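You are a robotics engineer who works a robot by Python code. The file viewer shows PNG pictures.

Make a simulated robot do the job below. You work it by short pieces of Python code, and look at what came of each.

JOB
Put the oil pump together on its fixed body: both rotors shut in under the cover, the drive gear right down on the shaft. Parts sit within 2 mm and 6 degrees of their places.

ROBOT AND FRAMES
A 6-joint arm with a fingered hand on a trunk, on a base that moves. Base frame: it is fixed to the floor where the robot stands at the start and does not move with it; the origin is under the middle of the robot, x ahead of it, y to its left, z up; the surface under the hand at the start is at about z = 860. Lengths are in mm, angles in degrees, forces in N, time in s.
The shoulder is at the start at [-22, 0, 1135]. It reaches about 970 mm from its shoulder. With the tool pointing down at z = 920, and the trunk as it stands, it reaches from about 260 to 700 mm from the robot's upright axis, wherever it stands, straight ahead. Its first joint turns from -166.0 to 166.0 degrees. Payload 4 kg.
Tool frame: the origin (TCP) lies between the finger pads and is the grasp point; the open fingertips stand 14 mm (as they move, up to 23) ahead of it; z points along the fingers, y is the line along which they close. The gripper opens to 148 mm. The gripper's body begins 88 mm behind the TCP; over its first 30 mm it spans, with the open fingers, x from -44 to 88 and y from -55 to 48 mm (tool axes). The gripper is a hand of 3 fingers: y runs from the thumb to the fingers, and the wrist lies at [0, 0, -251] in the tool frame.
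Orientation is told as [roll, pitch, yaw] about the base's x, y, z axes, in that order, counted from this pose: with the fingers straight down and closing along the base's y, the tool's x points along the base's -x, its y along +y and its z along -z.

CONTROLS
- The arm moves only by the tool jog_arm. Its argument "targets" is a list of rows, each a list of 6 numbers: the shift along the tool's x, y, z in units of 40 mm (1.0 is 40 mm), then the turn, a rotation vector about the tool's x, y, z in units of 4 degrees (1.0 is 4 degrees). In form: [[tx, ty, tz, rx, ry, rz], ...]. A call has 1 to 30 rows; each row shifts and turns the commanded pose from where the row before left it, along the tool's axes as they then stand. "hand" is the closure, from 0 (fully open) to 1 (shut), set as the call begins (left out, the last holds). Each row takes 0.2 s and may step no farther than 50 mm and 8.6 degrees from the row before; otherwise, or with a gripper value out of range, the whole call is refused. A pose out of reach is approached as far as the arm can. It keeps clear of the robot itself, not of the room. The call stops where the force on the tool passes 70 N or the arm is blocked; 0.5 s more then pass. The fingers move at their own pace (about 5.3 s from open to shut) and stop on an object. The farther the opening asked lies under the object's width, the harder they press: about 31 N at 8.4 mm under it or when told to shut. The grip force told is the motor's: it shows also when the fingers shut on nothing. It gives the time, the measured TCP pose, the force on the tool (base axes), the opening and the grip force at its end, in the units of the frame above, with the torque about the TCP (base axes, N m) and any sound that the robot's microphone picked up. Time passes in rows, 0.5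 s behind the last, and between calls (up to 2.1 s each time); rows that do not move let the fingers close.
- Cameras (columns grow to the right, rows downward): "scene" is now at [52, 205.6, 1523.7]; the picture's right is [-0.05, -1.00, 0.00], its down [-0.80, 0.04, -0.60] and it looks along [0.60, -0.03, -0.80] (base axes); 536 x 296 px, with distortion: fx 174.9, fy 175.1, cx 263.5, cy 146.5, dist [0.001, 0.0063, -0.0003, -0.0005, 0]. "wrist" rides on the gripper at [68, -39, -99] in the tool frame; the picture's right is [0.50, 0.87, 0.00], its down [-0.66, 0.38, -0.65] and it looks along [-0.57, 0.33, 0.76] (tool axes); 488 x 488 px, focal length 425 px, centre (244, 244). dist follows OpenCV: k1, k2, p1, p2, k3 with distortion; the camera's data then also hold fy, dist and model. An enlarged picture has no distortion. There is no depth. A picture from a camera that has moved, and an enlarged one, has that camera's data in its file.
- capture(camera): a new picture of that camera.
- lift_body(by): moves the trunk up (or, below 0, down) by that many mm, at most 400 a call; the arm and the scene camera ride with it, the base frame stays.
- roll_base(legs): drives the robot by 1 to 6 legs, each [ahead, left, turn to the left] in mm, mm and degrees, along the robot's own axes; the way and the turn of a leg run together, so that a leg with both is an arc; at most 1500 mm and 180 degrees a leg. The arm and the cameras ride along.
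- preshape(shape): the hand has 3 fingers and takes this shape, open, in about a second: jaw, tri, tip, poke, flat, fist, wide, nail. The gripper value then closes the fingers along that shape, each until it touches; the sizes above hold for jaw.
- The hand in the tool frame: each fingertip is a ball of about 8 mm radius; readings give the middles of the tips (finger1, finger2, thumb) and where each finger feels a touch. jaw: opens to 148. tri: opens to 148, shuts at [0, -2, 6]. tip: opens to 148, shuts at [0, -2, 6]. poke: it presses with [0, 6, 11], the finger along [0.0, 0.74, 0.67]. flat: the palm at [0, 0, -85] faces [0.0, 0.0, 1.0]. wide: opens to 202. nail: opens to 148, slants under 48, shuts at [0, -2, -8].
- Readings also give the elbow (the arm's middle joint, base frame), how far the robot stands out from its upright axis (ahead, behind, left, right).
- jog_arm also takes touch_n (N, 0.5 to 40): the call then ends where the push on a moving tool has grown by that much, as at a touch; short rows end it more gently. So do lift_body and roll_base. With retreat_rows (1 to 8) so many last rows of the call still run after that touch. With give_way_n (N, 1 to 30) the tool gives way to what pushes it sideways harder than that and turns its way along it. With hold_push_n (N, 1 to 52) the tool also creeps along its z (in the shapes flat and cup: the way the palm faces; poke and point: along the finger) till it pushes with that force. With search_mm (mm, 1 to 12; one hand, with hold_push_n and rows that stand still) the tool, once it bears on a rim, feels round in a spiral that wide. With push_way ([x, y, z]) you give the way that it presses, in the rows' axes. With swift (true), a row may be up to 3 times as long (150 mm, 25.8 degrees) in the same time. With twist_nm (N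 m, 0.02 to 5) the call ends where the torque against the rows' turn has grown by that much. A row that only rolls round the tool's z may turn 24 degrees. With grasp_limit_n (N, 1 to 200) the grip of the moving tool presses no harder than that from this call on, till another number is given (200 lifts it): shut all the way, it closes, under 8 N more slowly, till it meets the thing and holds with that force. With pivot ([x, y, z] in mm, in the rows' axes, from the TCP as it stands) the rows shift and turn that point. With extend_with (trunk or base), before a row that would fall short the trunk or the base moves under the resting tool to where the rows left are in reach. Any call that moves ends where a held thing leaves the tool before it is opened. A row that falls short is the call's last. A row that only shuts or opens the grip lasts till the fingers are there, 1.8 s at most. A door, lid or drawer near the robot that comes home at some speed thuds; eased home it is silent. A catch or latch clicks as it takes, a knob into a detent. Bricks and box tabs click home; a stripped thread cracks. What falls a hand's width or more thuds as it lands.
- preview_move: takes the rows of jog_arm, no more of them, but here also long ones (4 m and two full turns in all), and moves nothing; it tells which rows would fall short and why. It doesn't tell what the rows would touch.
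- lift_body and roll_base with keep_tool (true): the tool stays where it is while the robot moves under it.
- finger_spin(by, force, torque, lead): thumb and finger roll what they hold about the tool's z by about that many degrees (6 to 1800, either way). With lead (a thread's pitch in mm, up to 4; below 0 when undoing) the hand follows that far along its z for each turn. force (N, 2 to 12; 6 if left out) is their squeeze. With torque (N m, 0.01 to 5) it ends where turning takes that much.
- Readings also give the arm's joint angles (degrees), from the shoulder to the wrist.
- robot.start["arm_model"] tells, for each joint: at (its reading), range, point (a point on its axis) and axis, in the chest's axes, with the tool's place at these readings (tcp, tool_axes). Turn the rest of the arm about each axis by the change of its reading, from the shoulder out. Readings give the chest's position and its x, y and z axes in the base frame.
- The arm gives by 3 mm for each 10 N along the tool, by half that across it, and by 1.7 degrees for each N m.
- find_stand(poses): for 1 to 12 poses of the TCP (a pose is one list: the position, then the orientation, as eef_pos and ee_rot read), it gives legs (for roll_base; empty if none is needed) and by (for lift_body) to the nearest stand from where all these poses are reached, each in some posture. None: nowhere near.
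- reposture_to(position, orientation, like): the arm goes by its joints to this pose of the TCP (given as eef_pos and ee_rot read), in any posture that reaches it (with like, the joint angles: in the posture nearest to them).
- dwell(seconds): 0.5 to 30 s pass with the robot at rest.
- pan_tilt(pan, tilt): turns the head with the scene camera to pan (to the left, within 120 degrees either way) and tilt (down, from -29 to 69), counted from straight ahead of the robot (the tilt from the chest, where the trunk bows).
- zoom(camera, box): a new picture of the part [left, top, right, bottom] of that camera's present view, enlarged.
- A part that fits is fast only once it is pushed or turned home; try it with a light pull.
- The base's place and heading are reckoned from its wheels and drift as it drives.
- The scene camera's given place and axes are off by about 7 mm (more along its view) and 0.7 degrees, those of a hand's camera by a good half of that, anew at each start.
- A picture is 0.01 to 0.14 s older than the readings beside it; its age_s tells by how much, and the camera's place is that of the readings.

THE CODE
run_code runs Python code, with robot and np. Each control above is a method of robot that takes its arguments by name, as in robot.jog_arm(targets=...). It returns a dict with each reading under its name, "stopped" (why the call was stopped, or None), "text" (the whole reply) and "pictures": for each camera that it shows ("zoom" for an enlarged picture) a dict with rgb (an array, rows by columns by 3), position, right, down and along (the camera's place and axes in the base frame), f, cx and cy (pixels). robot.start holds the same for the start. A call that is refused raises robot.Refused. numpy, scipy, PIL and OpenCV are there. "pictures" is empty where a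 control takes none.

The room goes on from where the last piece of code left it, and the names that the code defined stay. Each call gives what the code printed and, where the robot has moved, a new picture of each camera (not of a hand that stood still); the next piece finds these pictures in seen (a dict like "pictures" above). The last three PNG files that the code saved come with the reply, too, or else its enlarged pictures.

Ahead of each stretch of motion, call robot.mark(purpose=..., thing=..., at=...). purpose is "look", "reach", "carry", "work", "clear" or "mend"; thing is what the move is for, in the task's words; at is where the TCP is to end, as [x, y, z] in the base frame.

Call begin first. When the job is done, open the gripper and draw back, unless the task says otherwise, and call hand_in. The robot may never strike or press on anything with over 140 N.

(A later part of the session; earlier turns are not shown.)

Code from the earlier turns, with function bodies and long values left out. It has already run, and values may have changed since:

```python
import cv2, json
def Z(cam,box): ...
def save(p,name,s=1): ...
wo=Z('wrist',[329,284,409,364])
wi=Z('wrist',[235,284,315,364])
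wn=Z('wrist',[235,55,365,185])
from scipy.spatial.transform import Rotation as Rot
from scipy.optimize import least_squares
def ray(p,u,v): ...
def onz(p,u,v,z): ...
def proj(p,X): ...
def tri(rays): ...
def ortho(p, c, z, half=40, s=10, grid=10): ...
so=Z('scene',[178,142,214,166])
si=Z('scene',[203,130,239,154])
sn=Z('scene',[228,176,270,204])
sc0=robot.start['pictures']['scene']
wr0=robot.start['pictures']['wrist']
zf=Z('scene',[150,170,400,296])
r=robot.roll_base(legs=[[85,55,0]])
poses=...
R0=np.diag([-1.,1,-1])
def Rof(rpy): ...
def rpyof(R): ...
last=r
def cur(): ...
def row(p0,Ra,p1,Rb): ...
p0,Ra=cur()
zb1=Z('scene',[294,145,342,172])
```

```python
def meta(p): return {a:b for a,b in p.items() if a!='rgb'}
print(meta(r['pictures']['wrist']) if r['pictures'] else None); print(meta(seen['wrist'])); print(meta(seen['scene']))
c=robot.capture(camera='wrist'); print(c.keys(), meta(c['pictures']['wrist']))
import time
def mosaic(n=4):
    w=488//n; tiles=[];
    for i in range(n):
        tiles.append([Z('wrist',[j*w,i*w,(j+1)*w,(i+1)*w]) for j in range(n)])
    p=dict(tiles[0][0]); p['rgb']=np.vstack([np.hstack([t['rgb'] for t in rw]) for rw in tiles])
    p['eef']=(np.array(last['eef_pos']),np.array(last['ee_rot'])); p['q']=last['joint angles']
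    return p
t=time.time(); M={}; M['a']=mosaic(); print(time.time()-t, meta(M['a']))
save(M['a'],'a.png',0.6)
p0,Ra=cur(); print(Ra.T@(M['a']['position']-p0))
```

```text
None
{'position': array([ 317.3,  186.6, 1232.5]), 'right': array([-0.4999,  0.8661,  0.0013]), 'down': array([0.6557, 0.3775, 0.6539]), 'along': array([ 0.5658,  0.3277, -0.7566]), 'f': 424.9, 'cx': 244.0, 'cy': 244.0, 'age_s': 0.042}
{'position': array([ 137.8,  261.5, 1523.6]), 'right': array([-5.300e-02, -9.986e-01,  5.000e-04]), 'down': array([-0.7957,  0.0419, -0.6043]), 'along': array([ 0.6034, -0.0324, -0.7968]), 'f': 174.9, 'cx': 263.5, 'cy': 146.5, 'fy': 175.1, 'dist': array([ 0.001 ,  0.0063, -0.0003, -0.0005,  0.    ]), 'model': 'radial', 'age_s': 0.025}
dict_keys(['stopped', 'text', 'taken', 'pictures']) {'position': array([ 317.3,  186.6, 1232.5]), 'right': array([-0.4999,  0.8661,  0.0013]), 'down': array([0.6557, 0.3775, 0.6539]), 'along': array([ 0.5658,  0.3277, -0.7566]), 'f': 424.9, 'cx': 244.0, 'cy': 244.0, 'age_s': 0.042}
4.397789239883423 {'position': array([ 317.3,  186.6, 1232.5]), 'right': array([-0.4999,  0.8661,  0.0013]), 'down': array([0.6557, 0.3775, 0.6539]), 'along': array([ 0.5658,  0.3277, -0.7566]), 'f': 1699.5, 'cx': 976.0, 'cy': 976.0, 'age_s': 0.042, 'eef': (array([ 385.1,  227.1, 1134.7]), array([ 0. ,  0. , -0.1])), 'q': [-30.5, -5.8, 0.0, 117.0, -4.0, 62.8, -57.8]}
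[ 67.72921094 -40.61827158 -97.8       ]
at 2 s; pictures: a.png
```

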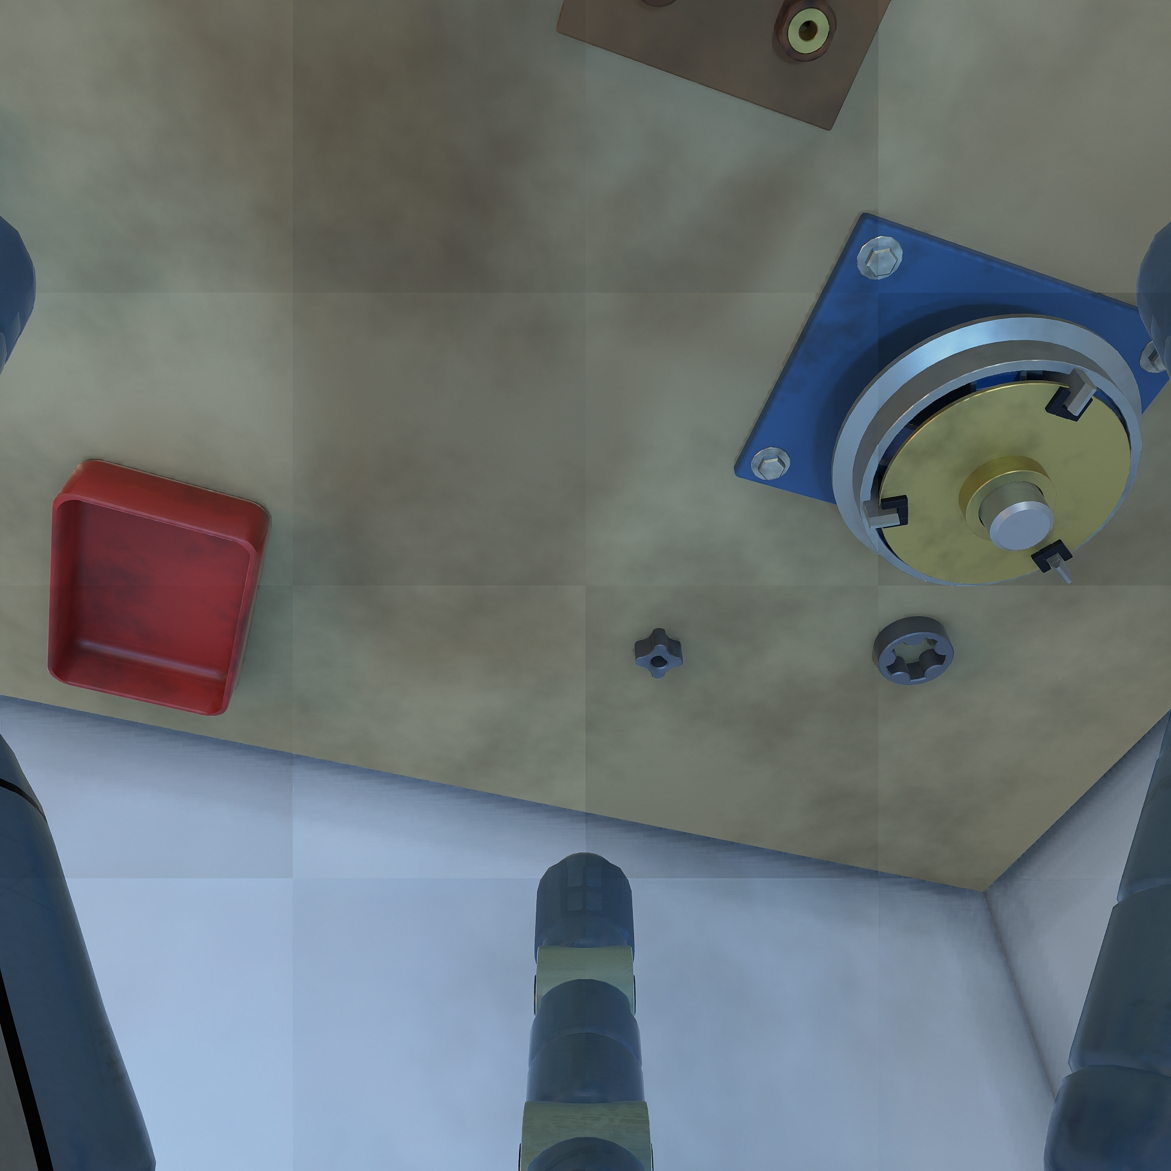

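```python
from scipy.interpolate import PchipInterpolator
LOG=[]
def path_rows(p0,Ra,pts,Rb,n=None,vmax=30,wmax=7.5,rot_span=(0,1)):
    P=np.array([p0]+list(pts),float)
    if len(P)>2:   # round the corners (Chaikin)
        for _ in range(4):
            Q=[P[0]]
            for a,b in zip(P[:-1],P[1:]): Q+= [0.75*a+0.25*b,0.25*a+0.75*b]
            P=np.array(Q+[P[-1]])
    s=np.r_[0,np.cumsum(np.linalg.norm(np.diff(P,axis=0),axis=1))]; L=s[-1]
    rv=Rot.from_matrix(Ra.T@Rb).as_rotvec(degrees=True); A=np.linalg.norm(rv)
    def ease(t):
        t=np.clip(t,0,1); a=0.25; v=1/(1-a)
        return np.where(t<a,v*t*t/(2*a),np.where(t>1-a,1-v*(1-t)**2/(2*a),v*(t-a/2)))
    nn=int(np.ceil(max(L/vmax,A/wmax/(rot_span[1]-rot_span[0]))/0.75)); n=max(n or 1,nn,1)
    rows=[];pp,RR=np.array(p0,float),Ra
    for k in range(1,n+1):
        e=float(ease(k/n)); er=float(ease((k/n-rot_span[0])/(rot_span[1]-rot_span[0])))
        q=np.array([np.interp(e*L,s,P[:,i]) for i in range(3)]); Rq=Ra@Rot.from_rotvec(rv*er,degrees=True).as_matrix()
        rows.append([float(x) for x in row(pp,RR,q,Rq)]); pp,RR=q,Rq
    return rows
def show(r):
    print(r['text'])
def jog(rows,**kw):
    global last
    last=robot.jog_arm(targets=rows,**kw); LOG.append({k:v for k,v in last.items() if k!='pictures'}); return last
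cmd_p=np.array([385.7,226.2,1134.0]); cmd_R=Rof([0,0,0])
def go(pts,yaw=None,n=None,vmax=30,rot_span=(0,1),rp=(0,0),**kw):
    global cmd_p,cmd_R
    pts=np.atleast_2d(np.array(pts,float)); Rb=cmd_R if yaw is None else Rof([rp[0],rp[1],yaw])
    rows=path_rows(cmd_p,cmd_R,pts,Rb,n,vmax,rot_span=rot_span)
    assert len(rows)<=30,len(rows)
    r=jog(rows,**kw); cmd_p=pts[-1].copy(); cmd_R=Rb
    show(r); print('cmd',cmd_p,rpyof(cmd_R).round(2),'rows',len(rows)); return r
def H(op): return float(1-op/148)
p=M['a']; print(onz(p,658/.6,661/.6,874),onz(p,915/.6,658/.6,874))
robot.mark(purpose='reach',thing='inner rotor',at=[595,390,1000])
r=go([[595,390,1000]],yaw=-113,n=21,hand=H(42))
M['b']=mosaic(); save(M['b'],'a.png',0.6)
```

```text
[610.30967552 397.75843682 874.        ] [545.03691546 506.98083023 874.        ]
time: 6.1
eef_pos: [595.3, 390.5, 997.9]
ee_rot: [0.0, -0.1, -113.0]
contact_force: [-0.3, -0.7, -0.3]
torque: [0.0, -0.02, 0.01]
grip_width: 42.5
finger_force: 0.0
shape: jaw
fingertips: [[24.7, 13.8, 6.7], [-25.1, 13.5, 5.8], [0.0, -28.6, 5.5]]
joint angles: [-33.0, 41.1, 0.0, 68.1, -4.1, 65.1, 57.6]
elbow: [323.1, 207.0, 1365.0]
joints allow a turn about the tool's z of: [110.0, -230.0]
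trunk travel left (down, up): [-284.0, 33.0]
robot x, y, heading: [84.5, 52.3, 0.2]
stands out: [571.0, 271.0, 442.0, 260.0]
chest position: [34.8, 55.3, 1138.3]
chest axes: [[0.9925, 0.0005, -0.1223], [-0.0005, 1.0, -0.0001], [0.1223, 0.0002, 0.9925]]
head pan, tilt: [-3.1, 52.8]
cmd [ 595.  390. 1000.] [   0.    0. -113.] rows 21
at 6 s; pictures: scene, wrist, a.png
```

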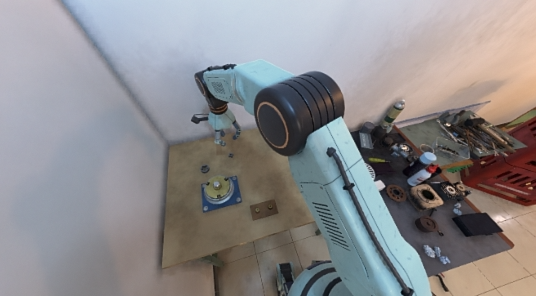

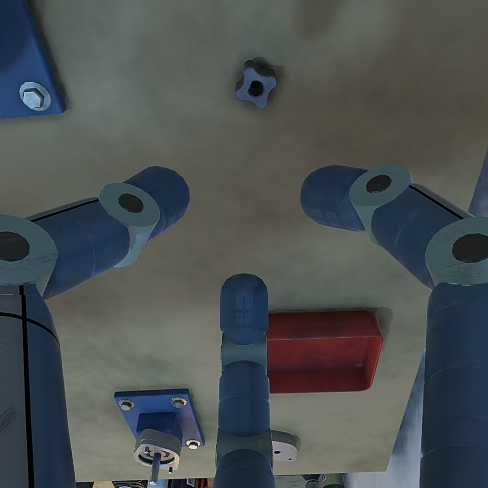

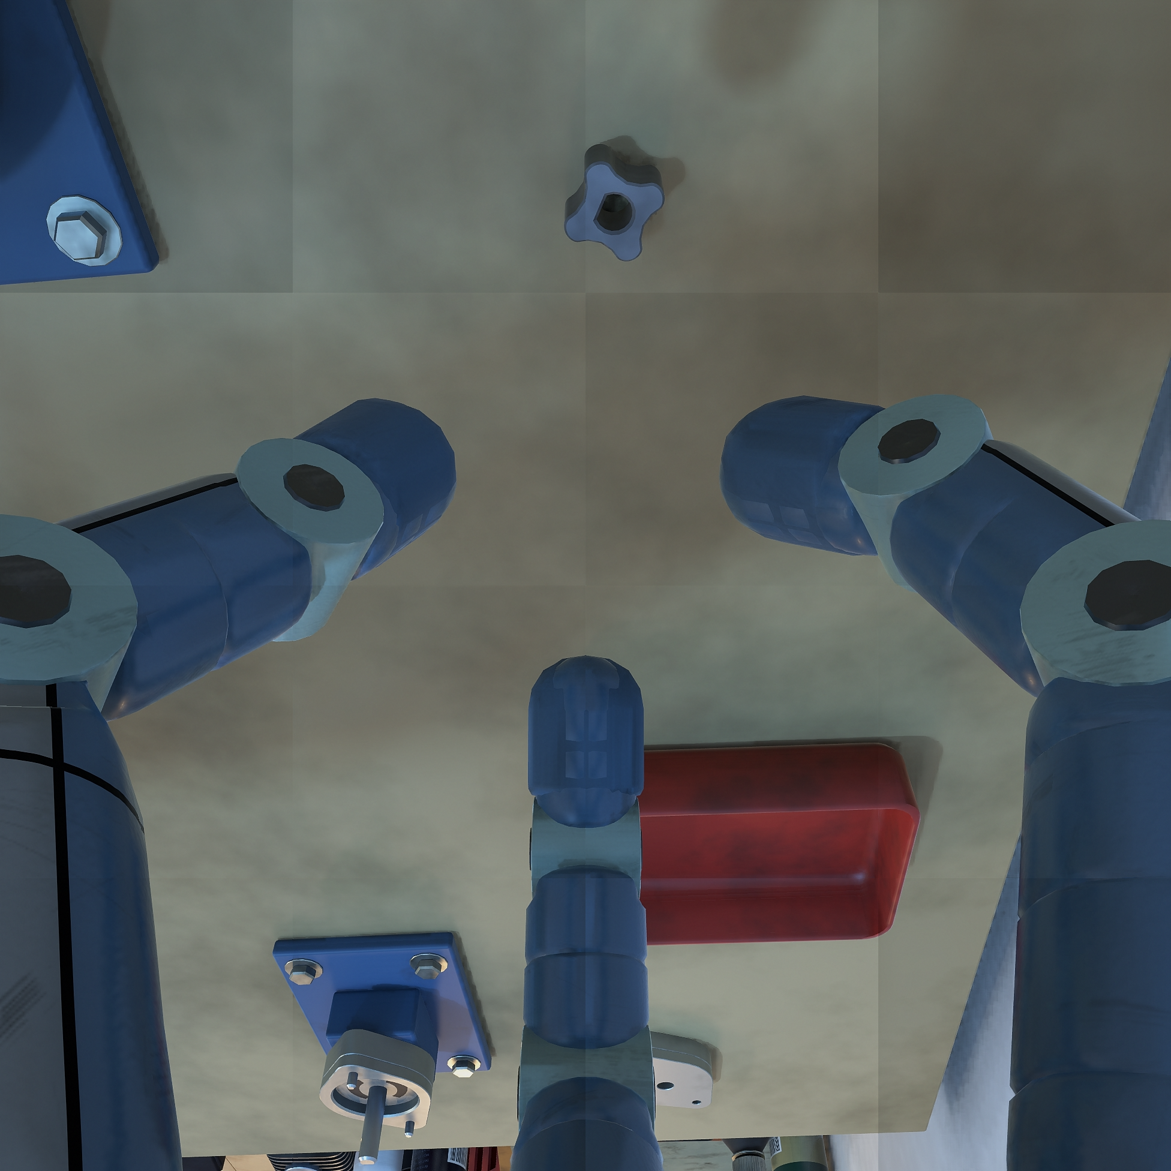

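```python
def crop(p,u,v,h=100,s=3):
    Mx=np.array([[s,0,-(u-h)*s+(s-1)/2],[0,s,-(v-h)*s+(s-1)/2]],float)
    return cv2.warpAffine(p['rgb'],Mx,(int(2*h*s),int(2*h*s)),flags=cv2.INTER_CUBIC)
def bright(im,g=0.7): return (255*(im/255.)**g).astype(np.uint8)
def WZ(u,v,h=40):
    u=int(np.clip(round(u),h,488-h));v=int(np.clip(round(v),h,488-h))
    p=Z('wrist',[u-h,v-h,u+h,v+h]); p['eef']=(np.array(last['eef_pos']),np.array(last['ee_rot'])); return p
wi_b=WZ(256,86); wb_b=WZ(158,448); wb_b2=WZ(160,420,50)
save(np.hstack([bright(wi_b['rgb']),wb_b['rgb']]),'a.png',1.6)
A=M['a'];B=M['b']
save(np.hstack([crop(A,1270,770,70,4),crop(B,170,390,140,2)]),'b.png')
save(np.hstack([bright(crop(B,640,780,160,1.5)),bright(crop(B,1320,780,160,1.5)),bright(crop(B,977,1190,160,1.5))]),'c.png')
print(meta(B)); p0,Ra=cur(); print(Ra.T@(B['position']-p0), Ra.T@B['right'],Ra.T@B['down'],Ra.T@B['along'])
```

```text
{'position': array([ 586. ,  468.4, 1098.7]), 'right': array([ 0.9926,  0.122 , -0.003 ]), 'down': array([ 0.0942, -0.7504,  0.6542]), 'along': array([ 0.0776, -0.6496, -0.7563]), 'f': 1699.5, 'cx': 976.0, 'cy': 976.0, 'age_s': 0.024, 'eef': (array([595.3, 390.5, 997.9]), array([ 0.00e+00, -1.00e-01, -1.13e+02])), 'q': [-33.0, 41.1, 0.0, 68.1, -4.1, 65.1, 57.6]}
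[  67.89749581  -38.99865005 -100.91865713] [0.50014578 0.86602392 0.00212708] [-0.65508077  0.3799162  -0.65305766] [-0.56631836  0.32525012  0.75728956]
at 6 s; pictures: a.png, b.png, c.png
```

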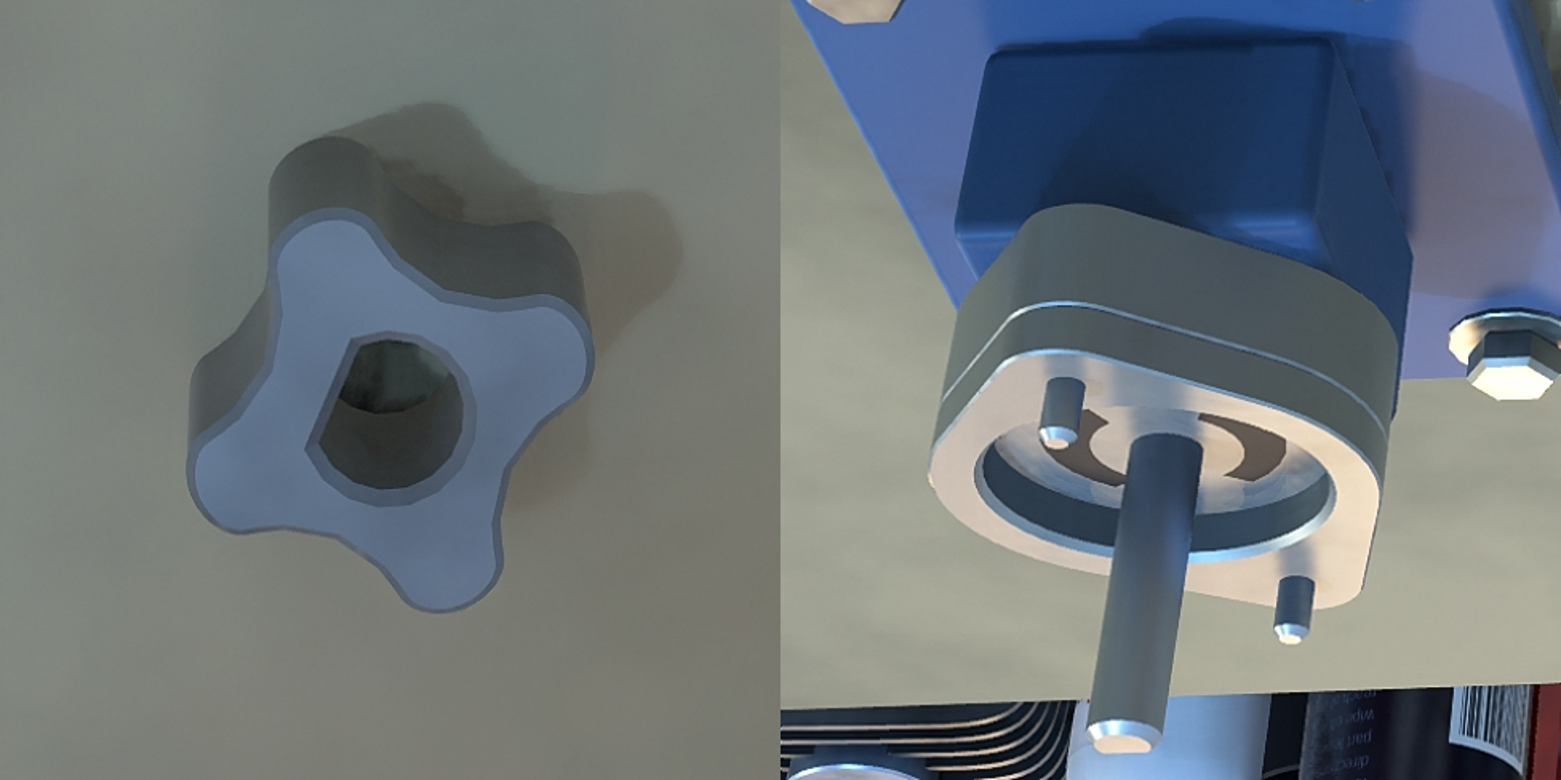

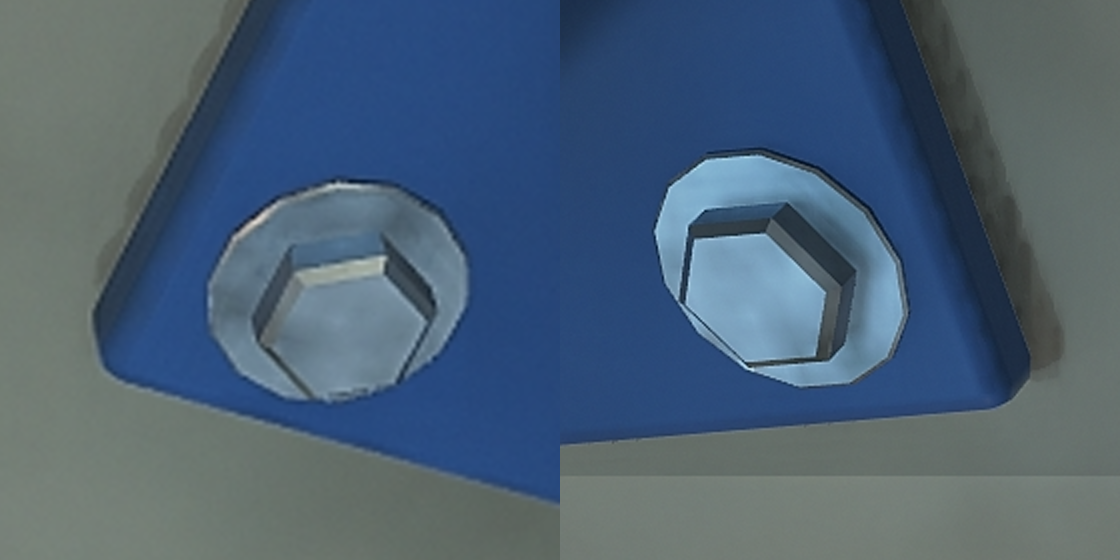

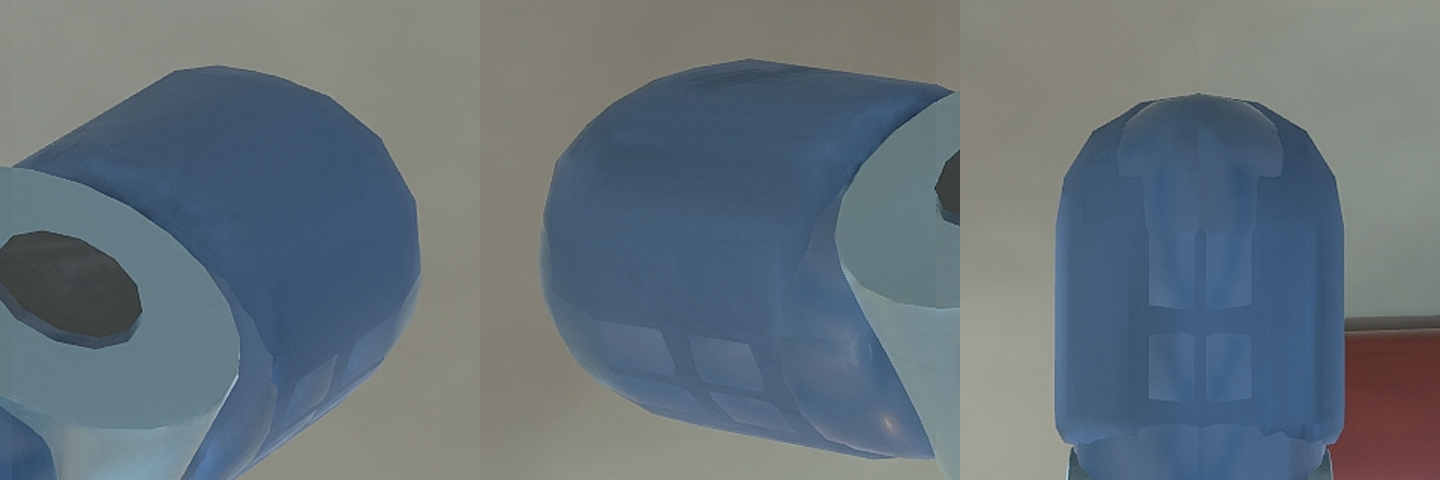

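```python
tN=np.array([67.8,-39.1,-99.]); th=np.arccos(0.7564)
aN=np.array([-np.sin(th)*np.cos(np.pi/6),np.sin(th)*.5,np.cos(th)]); rN=np.array([.5,np.sqrt(3)/2,0]); dN=np.cross(aN,rN)
CN=np.stack([rN,dN,aN],1)
def toolpose(p):
    C=np.stack([p['right'],p['down'],p['along']],1); R1=Rot.from_matrix(C@CN.T); 
    R=Rot.concatenate([R1,Rot.from_matrix(Rof(p['eef'][1]))]).mean().as_matrix()
    return 0.5*(p['position']-R1.as_matrix()@tN+p['eef'][0]),R
def camfrom(p,t,R,m):
    C=R@Rot.from_rotvec(m[3:],degrees=True).as_matrix()@CN
    q=dict(p); q['position']=t+R@(tN+m[:3]); q['right'],q['down'],q['along']=C.T; return q
def unc(u,v,h,s,pts,off=0): return [((x-off)/s+u-h,y/s+v-h) for x,y in pts]
tipsB=np.array(last['fingertips'])
SIL=[(B,tipsB[2],unc(640,780,160,1.5,[(218,66),(265,73),(330,97),(382,138),(416,203),(421,272),(405,335),(375,378)])),
     (B,tipsB[0],unc(1320,780,160,1.5,[(750,59),(700,66),(655,81),(600,115),(556,161),(543,220),(541,270),(552,320),(582,370),(655,413)],480)),
     (B,tipsB[1],unc(977,1190,160,1.5,[(1056,225),(1063,180),(1091,132),(1140,102),(1199,94),(1255,102),(1308,131),(1336,178),(1344,225)],960))]
for p,c,pts in SIL:
    q=camfrom(p,np.zeros(3),np.eye(3),np.zeros(6))
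    f=lambda X:[np.linalg.norm(np.cross(X-q['position'],ray(q,*uv)[1]))-8 for uv in pts]
    s=least_squares(f,c); print(c,s.x.round(2),(s.x-c).round(2),np.abs(s.fun).max().round(2))
print(toolpose(A),toolpose(B))
save(np.hstack([bright(crop(A,1097,1095,70,4)),bright(crop(A,975,1500,140,2))]),'a.png')
save(np.hstack([bright(crop(A,265,980,240,1.5)),bright(crop(B,1330,1400,240,1.5))]),'b.png')
```

```text
[  0.  -28.6   5.5] [  1.7  -26.45  -6.78] [  1.7    2.15 -12.28] 0.1
[24.7 13.8  6.7] [23.84 12.64 -5.68] [ -0.86  -1.16 -12.38] 0.21
[-25.1  13.5   5.8] [-22.23  12.96  -5.19] [  2.87  -0.54 -10.99] 0.26
(array([ 385.05705516,  226.44368246, 1134.08788104]), array([[-9.99999461e-01,  9.32131189e-04, -4.56974669e-04],
       [ 9.31910909e-04,  9.99999450e-01,  4.82015412e-04],
       [ 4.57423719e-04,  4.81589293e-04, -9.99999779e-01]])) (array([595.25974345, 390.58166535, 998.80590614]), array([[ 0.39066778,  0.92052996, -0.00181134],
       [ 0.92053021, -0.39066996, -0.00105645],
       [-0.00168013, -0.00125467, -0.9999978 ]]))
at 6 s; pictures: a.png, b.png
```

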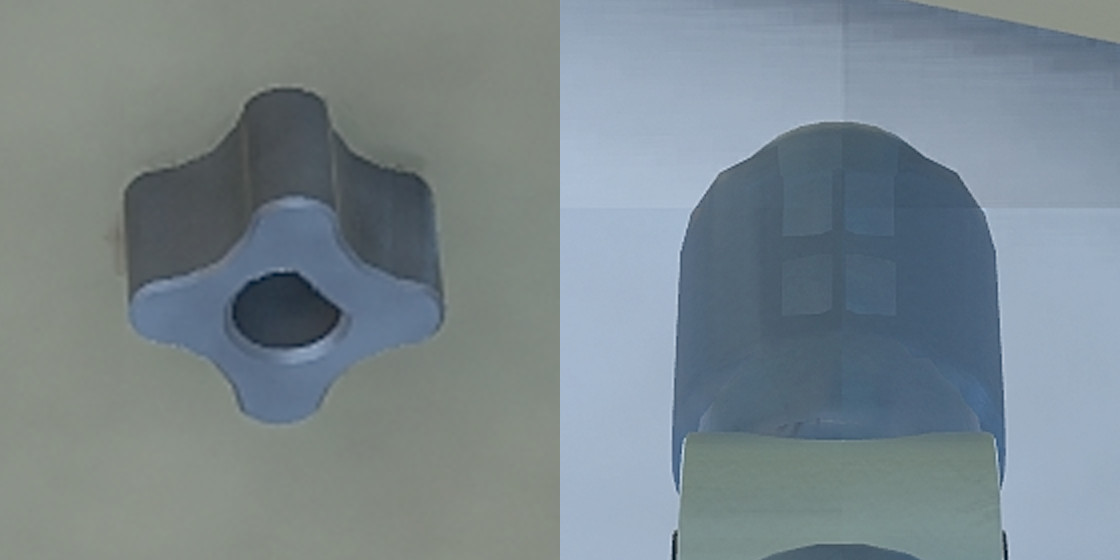

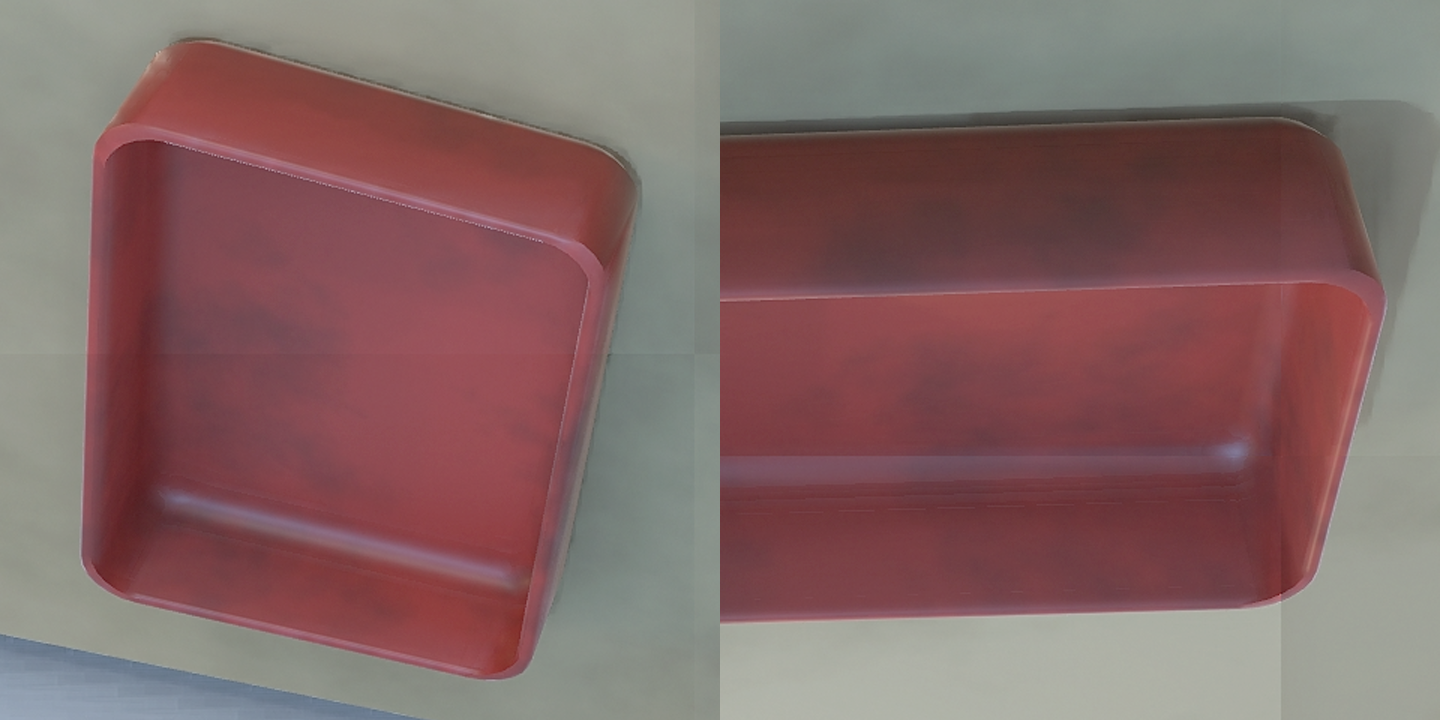

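```python
s1=Z('scene',[196,144,250,184]); save(s1,'a.png',2)
s2=Z('scene',[226,188,290,224]); save(s2,'b.png',2)
save(wb_b2,'c.png',2)
print(meta(s1))
```

```text
{'position': array([ 137.2,  261.2, 1523.7]), 'right': array([-5.300e-02, -9.986e-01,  1.000e-04]), 'down': array([-0.7952,  0.0421, -0.6048]), 'along': array([ 0.604 , -0.0322, -0.7963]), 'f': 1283.0, 'cx': 565.0, 'cy': 18.4, 'age_s': 0.04}
at 6 s; pictures: a.png, b.png, c.png
```

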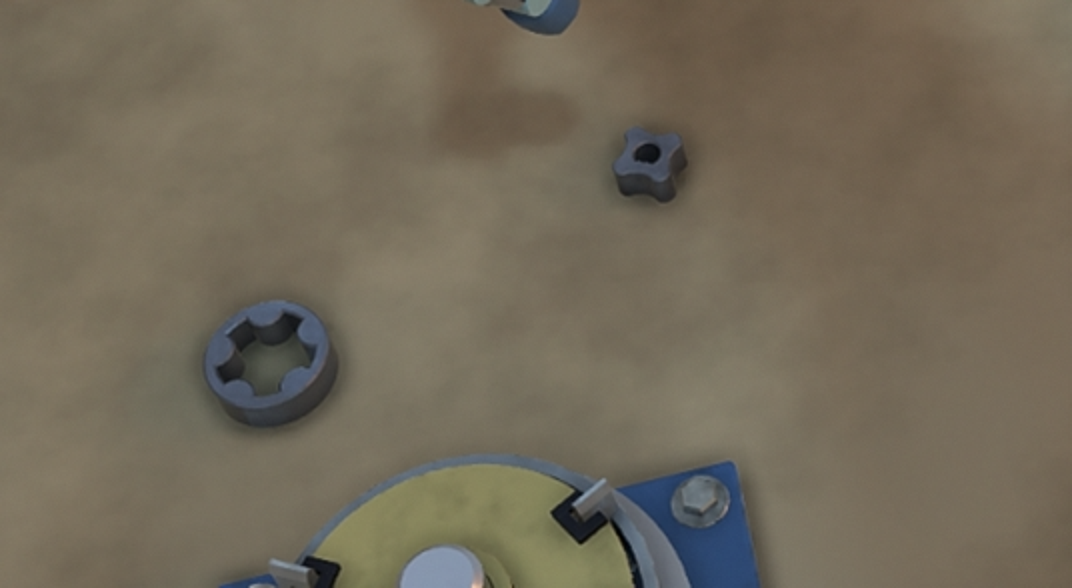

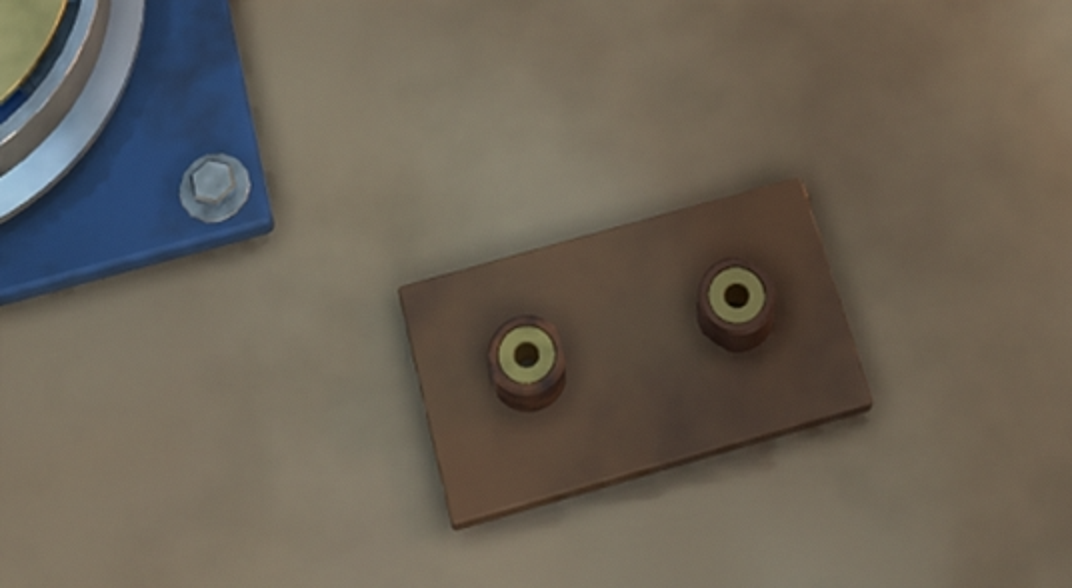

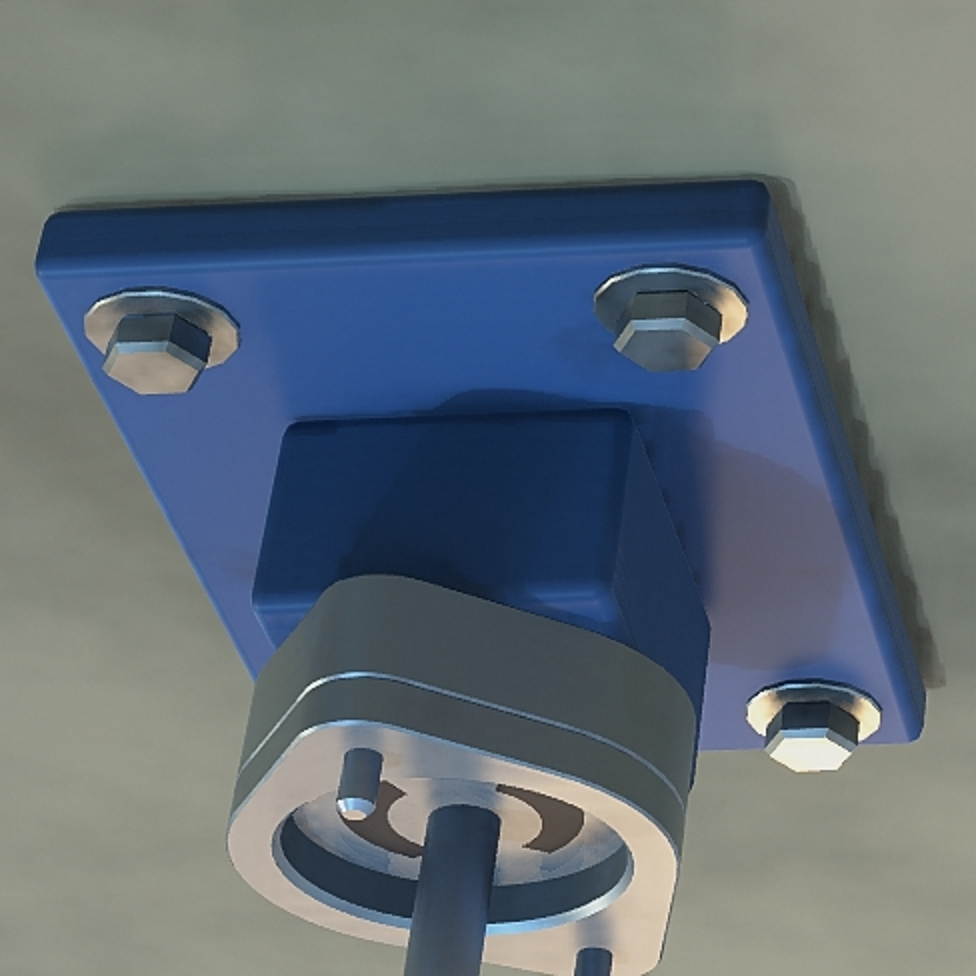

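```python
VIEWS={}; OBS=[]
def addview(name,p,sig=(0.5,0.06)):
    t,R=toolpose(p); VIEWS[name]=dict(kind='w',t=t,R=R,sig=sig)
def addscene(name,p,sig=(0.5,0.06)):
    VIEWS[name]=dict(kind='s',t=np.array(p['position']),R=Rot.from_matrix(np.stack([p['right'],p['down'],p['along']],1)).as_matrix(),sig=sig)
def obs(view,lm,p,u,v,sig=0.0005): OBS.append((view,lm,(u-p['cx'])/p['f'],(v-p['cy'])/p['f'],sig))
for p in (wo,wi,wn,wr0): p['eef']=(np.array(robot.start['eef_pos']),np.array(robot.start['ee_rot']))
addview('W0',wo,(1.0,0.1)); addview('A',A); addview('B',B); addscene('S0',so,(1.0,0.1)); addscene('S1',s1)
obs('W0','outer',wo,499/2,531/2);obs('W0','inner',wi,487/2,545/2);obs('W0','n1',wn,345,304);obs('W0','n2',wn,151.5,243.5);obs('W0','bc1',wn,377.5,399.5)
obs('W0','pb1',wr0,21,163.5,.002);obs('W0','pb2',wr0,21,208.5,.002)
obs('S0','outer',so,259,137);obs('S0','inner',si,259.5,135);obs('S0','n1',sn,203,140);obs('S0','n2',sn,330,107);obs('S0','bc1',sn,132,107)
obs('S1','outer',s1,267.5/2,351/2);obs('S1','inner',s1,648/2,153/2);obs('S1','cb1',s1,698/2,498/2);obs('S1','cw1',s1,700/2,501/2)
obs('S1','cw2',s2,215/2,187.5/2);obs('S1','n1',s2,526/2,354/2);obs('S1','n2',s2,737/2,294.5/2);obs('S1','bc1',s2,399/2,288/2);obs('S1','bc2',s2,803/2,180/2)
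obs('A','inner',A,*unc(1097,1095,70,4,[(287,314)])[0]);obs('A','cb1',A,*unc(1270,770,70,4,[(347.8,332.8)])[0]);obs('A','cw1',A,*unc(1270,770,70,4,[(338,294)])[0])
obs('A','outer',A,916/.6,658.5/.6,.001);obs('A','cw2',A,880/.6,258/.6,.001);obs('A','n1',A,809/.6,31/.6,.001);obs('A','bc1',A,831/.6,130/.6,.001);obs('A','bc2',A,557/.6,32/.6,.001)
obs('A','t1',A,*unc(265,980,240,1.5,[(520,675)])[0],.003);obs('A','t2',A,*unc(265,980,240,1.5,[(90,578)])[0],.003)
obs('B','t1',B,*unc(1330,1400,240,1.5,[(1375,280)],720)[0],.003);obs('B','t2',B,*unc(1330,1400,240,1.5,[(1300,593)],720)[0],.003)
obs('B','inner',wi_b,391/1.6,413/1.6);obs('B','cb1',B,*unc(170,390,140,2,[(755.8,297.5)],560)[0]);obs('B','cw1',B,*unc(170,390,140,2,[(779,271)],560)[0])
obs('B','pb1',wb_b2,153/2,373/2);obs('B','pb2',wb_b2,665/2,351/2);obs('B','d1',wb_b,1057/1.6-488,444/1.6);obs('B','d2',wb_b,1290/1.6-488,639/1.6);obs('B','shaft',wb_b,1123/1.6-488,745/1.6)
obs('S1','pb1',zb1,349/2,467/2);obs('S1','d1',zb1,434/2,243/2);obs('S1','d2',zb1,633/2,129/2);obs('S1','shaft',zb1,572/2,141/2,.001)
SAMEZ=[('outer','inner'),('n1','n2'),('bc1','bc2'),('cw1','cw2'),('t1','t2'),('pb1','pb2'),('d1','d2'),('cb1','pb1')]
def BA():
    global MW,MS,LM,VP
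    vs=list(VIEWS); ls=sorted({o[1] for o in OBS})
    def cams(x):
        out={}
        for i,v in enumerate(vs):
            V=VIEWS[v]; e=x[12+6*i:18+6*i]; t=V['t']+e[:3]; R=Rot.from_rotvec(e[3:],degrees=True).as_matrix()@V['R']
            if V['kind']=='w': out[v]=(t+R@(tN+x[:3]),R@Rot.from_rotvec(x[3:6],degrees=True).as_matrix()@CN,t,R)
            else: out[v]=(t+R@x[6:9],R@Rot.from_rotvec(x[9:12],degrees=True).as_matrix(),t,R)
        return out
    n0=12+6*len(vs); x0=np.zeros(n0+3*len(ls)); C=cams(x0)
    for j,l in enumerate(ls):
        rs=[(C[o[0]][0],C[o[0]][1]@np.array([o[2],o[3],1])/np.linalg.norm([o[2],o[3],1])) for o in OBS if o[1]==l]
        x0[n0+3*j:n0+3*j+3]=tri(rs)[0] if len(rs)>1 else rs[0][0]+rs[0][1]*(880-rs[0][0][2])/rs[0][1][2]
    sg=np.r_[[2.5]*3,[.3]*3,[4,4,7],[.5]*3,np.concatenate([[VIEWS[v]['sig'][0]]*3+[VIEWS[v]['sig'][1]]*3 for v in vs])]
    def f(x):
        C=cams(x); L=dict(zip(ls,x[n0:].reshape(-1,3))); res=[]
        for v,l,a,b,s in OBS:
            q=C[v][1].T@(L[l]-C[v][0]); res+=[(q[0]/q[2]-a)/s,(q[1]/q[2]-b)/s]
        res+=[(L[a][2]-L[b][2])/0.1 for a,b in SAMEZ]
        return np.r_[res,x[:n0]/sg]
    s=least_squares(f,x0,loss='soft_l1',f_scale=2); x=s.x; sd=np.sqrt(np.diag(np.linalg.pinv(s.jac.T@s.jac)))
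    MW,MS=x[:6],x[6:12]; LM=dict(zip(ls,x[n0:].reshape(-1,3))); VP=cams(x)
    print('wrist',MW.round(2),sd[:6].round(2),'\nscene',MS.round(2),sd[6:12].round(2),'cost',s.cost)
    for i,v in enumerate(vs): print(v,x[12+6*i:18+6*i].round(2))
    for j,l in enumerate(ls): print(l,LM[l].round(2),sd[n0+3*j:n0+3*j+3].round(2))
    print('big',[(OBS[i//2][:2],round(e,1)) for i,e in enumerate(s.fun[:2*len(OBS)]) if abs(e)>2.5])
BA()
```

```text
wrist [ 6.77 -4.79  1.11  0.32  0.61 -0.19] [1.44 1.31 2.43 0.16 0.1  0.24] 
scene [-3.11 -1.12 -9.72  0.02 -0.13  0.53] [2.51 2.77 3.58 0.2  0.2  0.23] cost 22.281473311524692
W0 [0.44 1.34 0.07 0.01 0.   0.05]
A [-0.15 -0.47 -0.21 -0.02  0.01  0.01]
B [ 0.05  0.1   0.14 -0.   -0.01 -0.02]
S0 [ 0.72  0.41 -0.05  0.02 -0.05 -0.  ]
S1 [-0.18 -0.05  0.06 -0.    0.02 -0.  ]
bc1 [359.91 308.98 862.33] [1.22 1.05 3.12]
bc2 [380.35 212.39 862.33] [1.15 0.91 3.12]
cb1 [479.8  372.77 867.87] [0.9  0.97 3.05]
cw1 [479.82 372.89 863.56] [0.9  0.97 3.06]
cw2 [386.18 352.85 863.56] [1.14 1.09 3.06]
d1 [540.96  30.19 906.22] [1.1  1.41 2.97]
d2 [565.53 -15.97 906.21] [1.3  1.63 2.97]
inner [600.94 393.95 866.97] [0.91 1.03 3.19]
n1 [338.41 279.5  876.03] [1.28 1.05 3.09]
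n2 [348.93 230.96 876.03] [1.25 0.97 3.09]
outer [535.24 503.59 866.97] [1.31 1.6  3.2 ]
pb1 [513.22  45.33 867.87] [1.02 1.3  3.06]
pb2 [567.64  56.64 867.86] [1.   1.26 3.06]
shaft [550.54   5.01 925.42] [1.22 1.67 2.92]
t1 [728.96 214.52 882.51] [1.75 1.64 3.28]
t2 [743.94 135.65 882.51] [1.94 1.79 3.28]
big [(('S1', 'cb1'), np.float64(-3.1))]
at 6 s; pictures: none, as the robot has not moved
```

```python
def cam(p,view=None):
    if view is not None:
        q=dict(p); q['position']=VP[view][0]; q['right'],q['down'],q['along']=VP[view][1].T; return q
    t,R=toolpose(p); return camfrom(p,t,R,MW)
def tcam(p): return camfrom(p,np.zeros(3),np.eye(3),MW)
def scam(p):
    R=np.stack([p['right'],p['down'],p['along']],1); q=dict(p); q['position']=p['position']+R@MS[:3]
    q['right'],q['down'],q['along']=(R@Rot.from_rotvec(MS[3:],degrees=True).as_matrix()).T; return q
for rad in (8,8.5,8.8,9):
  out=[]
  for p,c,pts in SIL:
    q=tcam(p)
    s=least_squares(lambda X:[np.linalg.norm(np.cross(X-q['position'],ray(q,*uv)[1]))-rad for uv in pts],c); out.append(s.x)
  out=np.array(out); print(rad,out.round(1).tolist(),out.mean(0).round(2),np.linalg.norm((out-out.mean(0))[:,:2],axis=1).mean().round(2))
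save(bright(ortho(cam(wi_b,'B'),LM['inner'],LM['inner'][2],16,30,4)),'a.png')
save(bright(ortho(cam(A,'A'),LM['inner'],LM['inner'][2],24,20,4)),'b.png')
```

```text
8 [[9.5, -31.5, -4.9], [31.8, 7.5, -3.8], [-14.3, 7.9, -2.8]] [ 8.99 -5.38 -3.86] 26.38
8.5 [[5.4, -30.8, 0.9], [29.1, 10.7, 2.1], [-19.8, 11.2, 3.1]] [ 4.89 -2.97  2.02] 28.03
8.8 [[3.0, -30.3, 4.4], [27.5, 12.6, 5.6], [-23.2, 13.1, 6.7]] [ 2.44 -1.53  5.55] 29.02
9 [[1.4, -30.0, 6.7], [26.4, 13.9, 7.9], [-25.4, 14.4, 9.0]] [ 0.8  -0.56  7.9 ] 29.68
at 6 s; pictures: a.png, b.png
```

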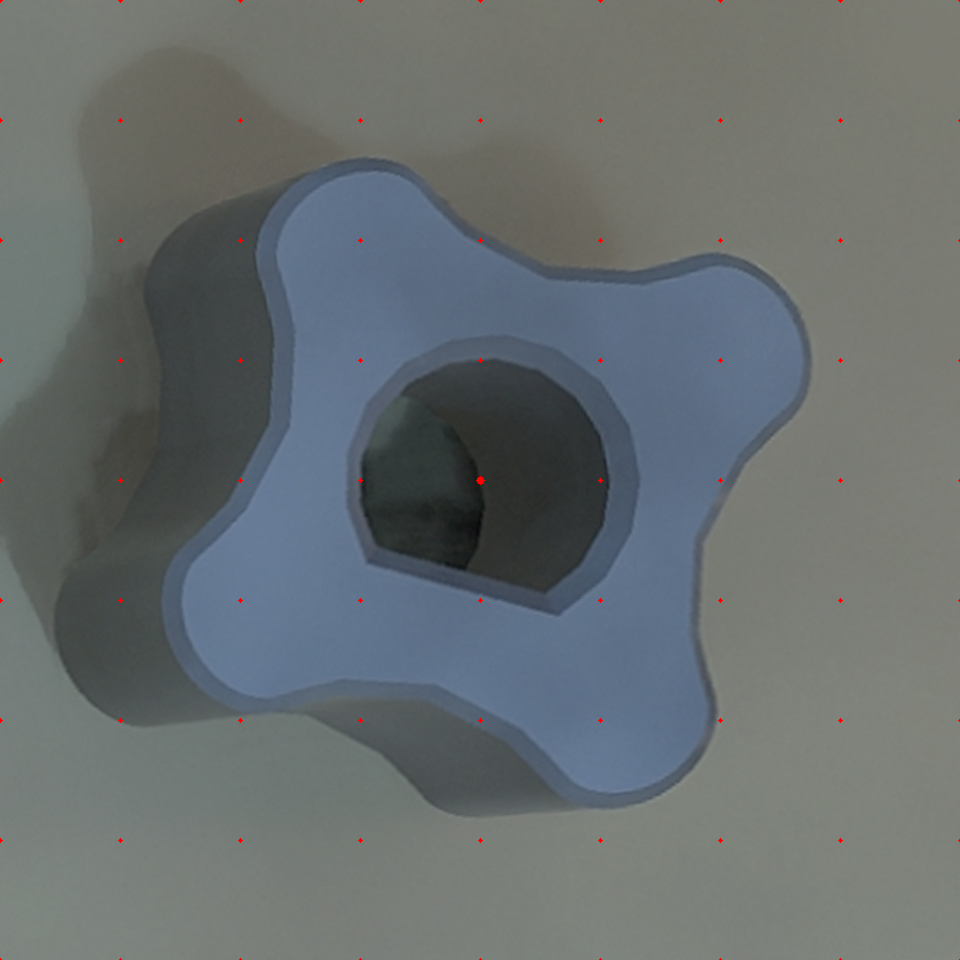

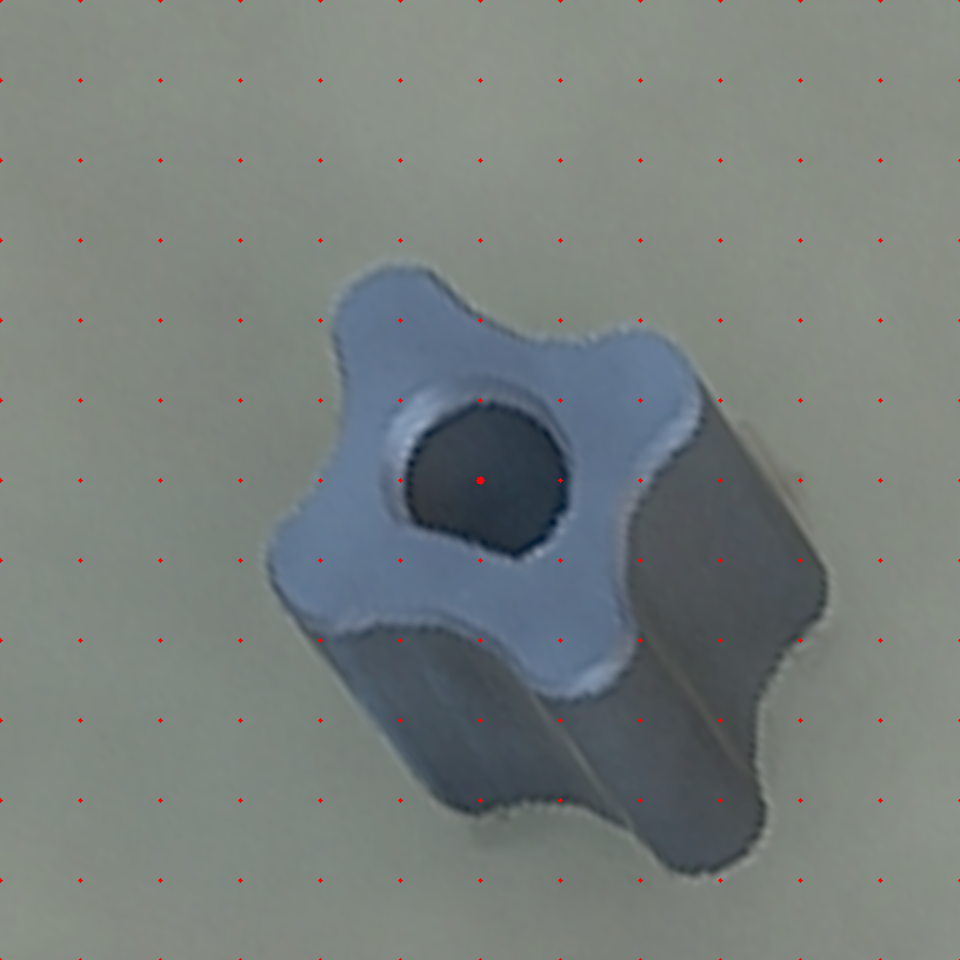

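```python
robot.mark(purpose='reach',thing='inner rotor',at=[603.4,392,871])
r=go([[603.4,392,940],[603.4,392,884]],yaw=-105.5,vmax=22)
M['c']=C_=mosaic(); save(M['c'],'a.png',0.6)
u,v=proj(cam(C_),LM['inner'])/4; wi_c=WZ(u,v,60)
save(bright(ortho(cam(wi_c),LM['inner'],LM['inner'][2],16,30,4)),'b.png')
print(toolpose(C_)[0])
```

```text
time: 8.0
eef_pos: [603.7, 390.8, 882.8]
ee_rot: [-0.2, -0.1, -105.7]
contact_force: [-0.3, 0.2, 0.6]
torque: [0.0, 0.02, 0.04]
grip_width: 42.5
finger_force: 0.1
shape: jaw
fingertips: [[24.7, 13.8, 6.7], [-25.1, 13.5, 5.8], [0.0, -28.6, 5.5]]
joint angles: [-32.0, 51.1, 0.0, 68.9, -4.4, 54.3, 50.0]
elbow: [354.5, 222.4, 1308.1]
joints allow a turn about the tool's z of: [120.0, -220.0]
trunk travel left (down, up): [-284.0, 33.0]
robot x, y, heading: [84.5, 52.3, 0.2]
stands out: [578.0, 271.0, 440.0, 260.0]
chest position: [34.7, 55.2, 1138.3]
chest axes: [[0.9925, 0.0005, -0.1223], [-0.0005, 1.0, -0.0001], [0.1223, 0.0001, 0.9925]]
head pan, tilt: [-3.1, 52.8]
cmd [603.4 392.  884. ] [   0.     0.  -105.5] rows 8
[603.27514341 391.67156094 883.33825756]
at 8 s; pictures: scene, wrist, a.png, b.png
```

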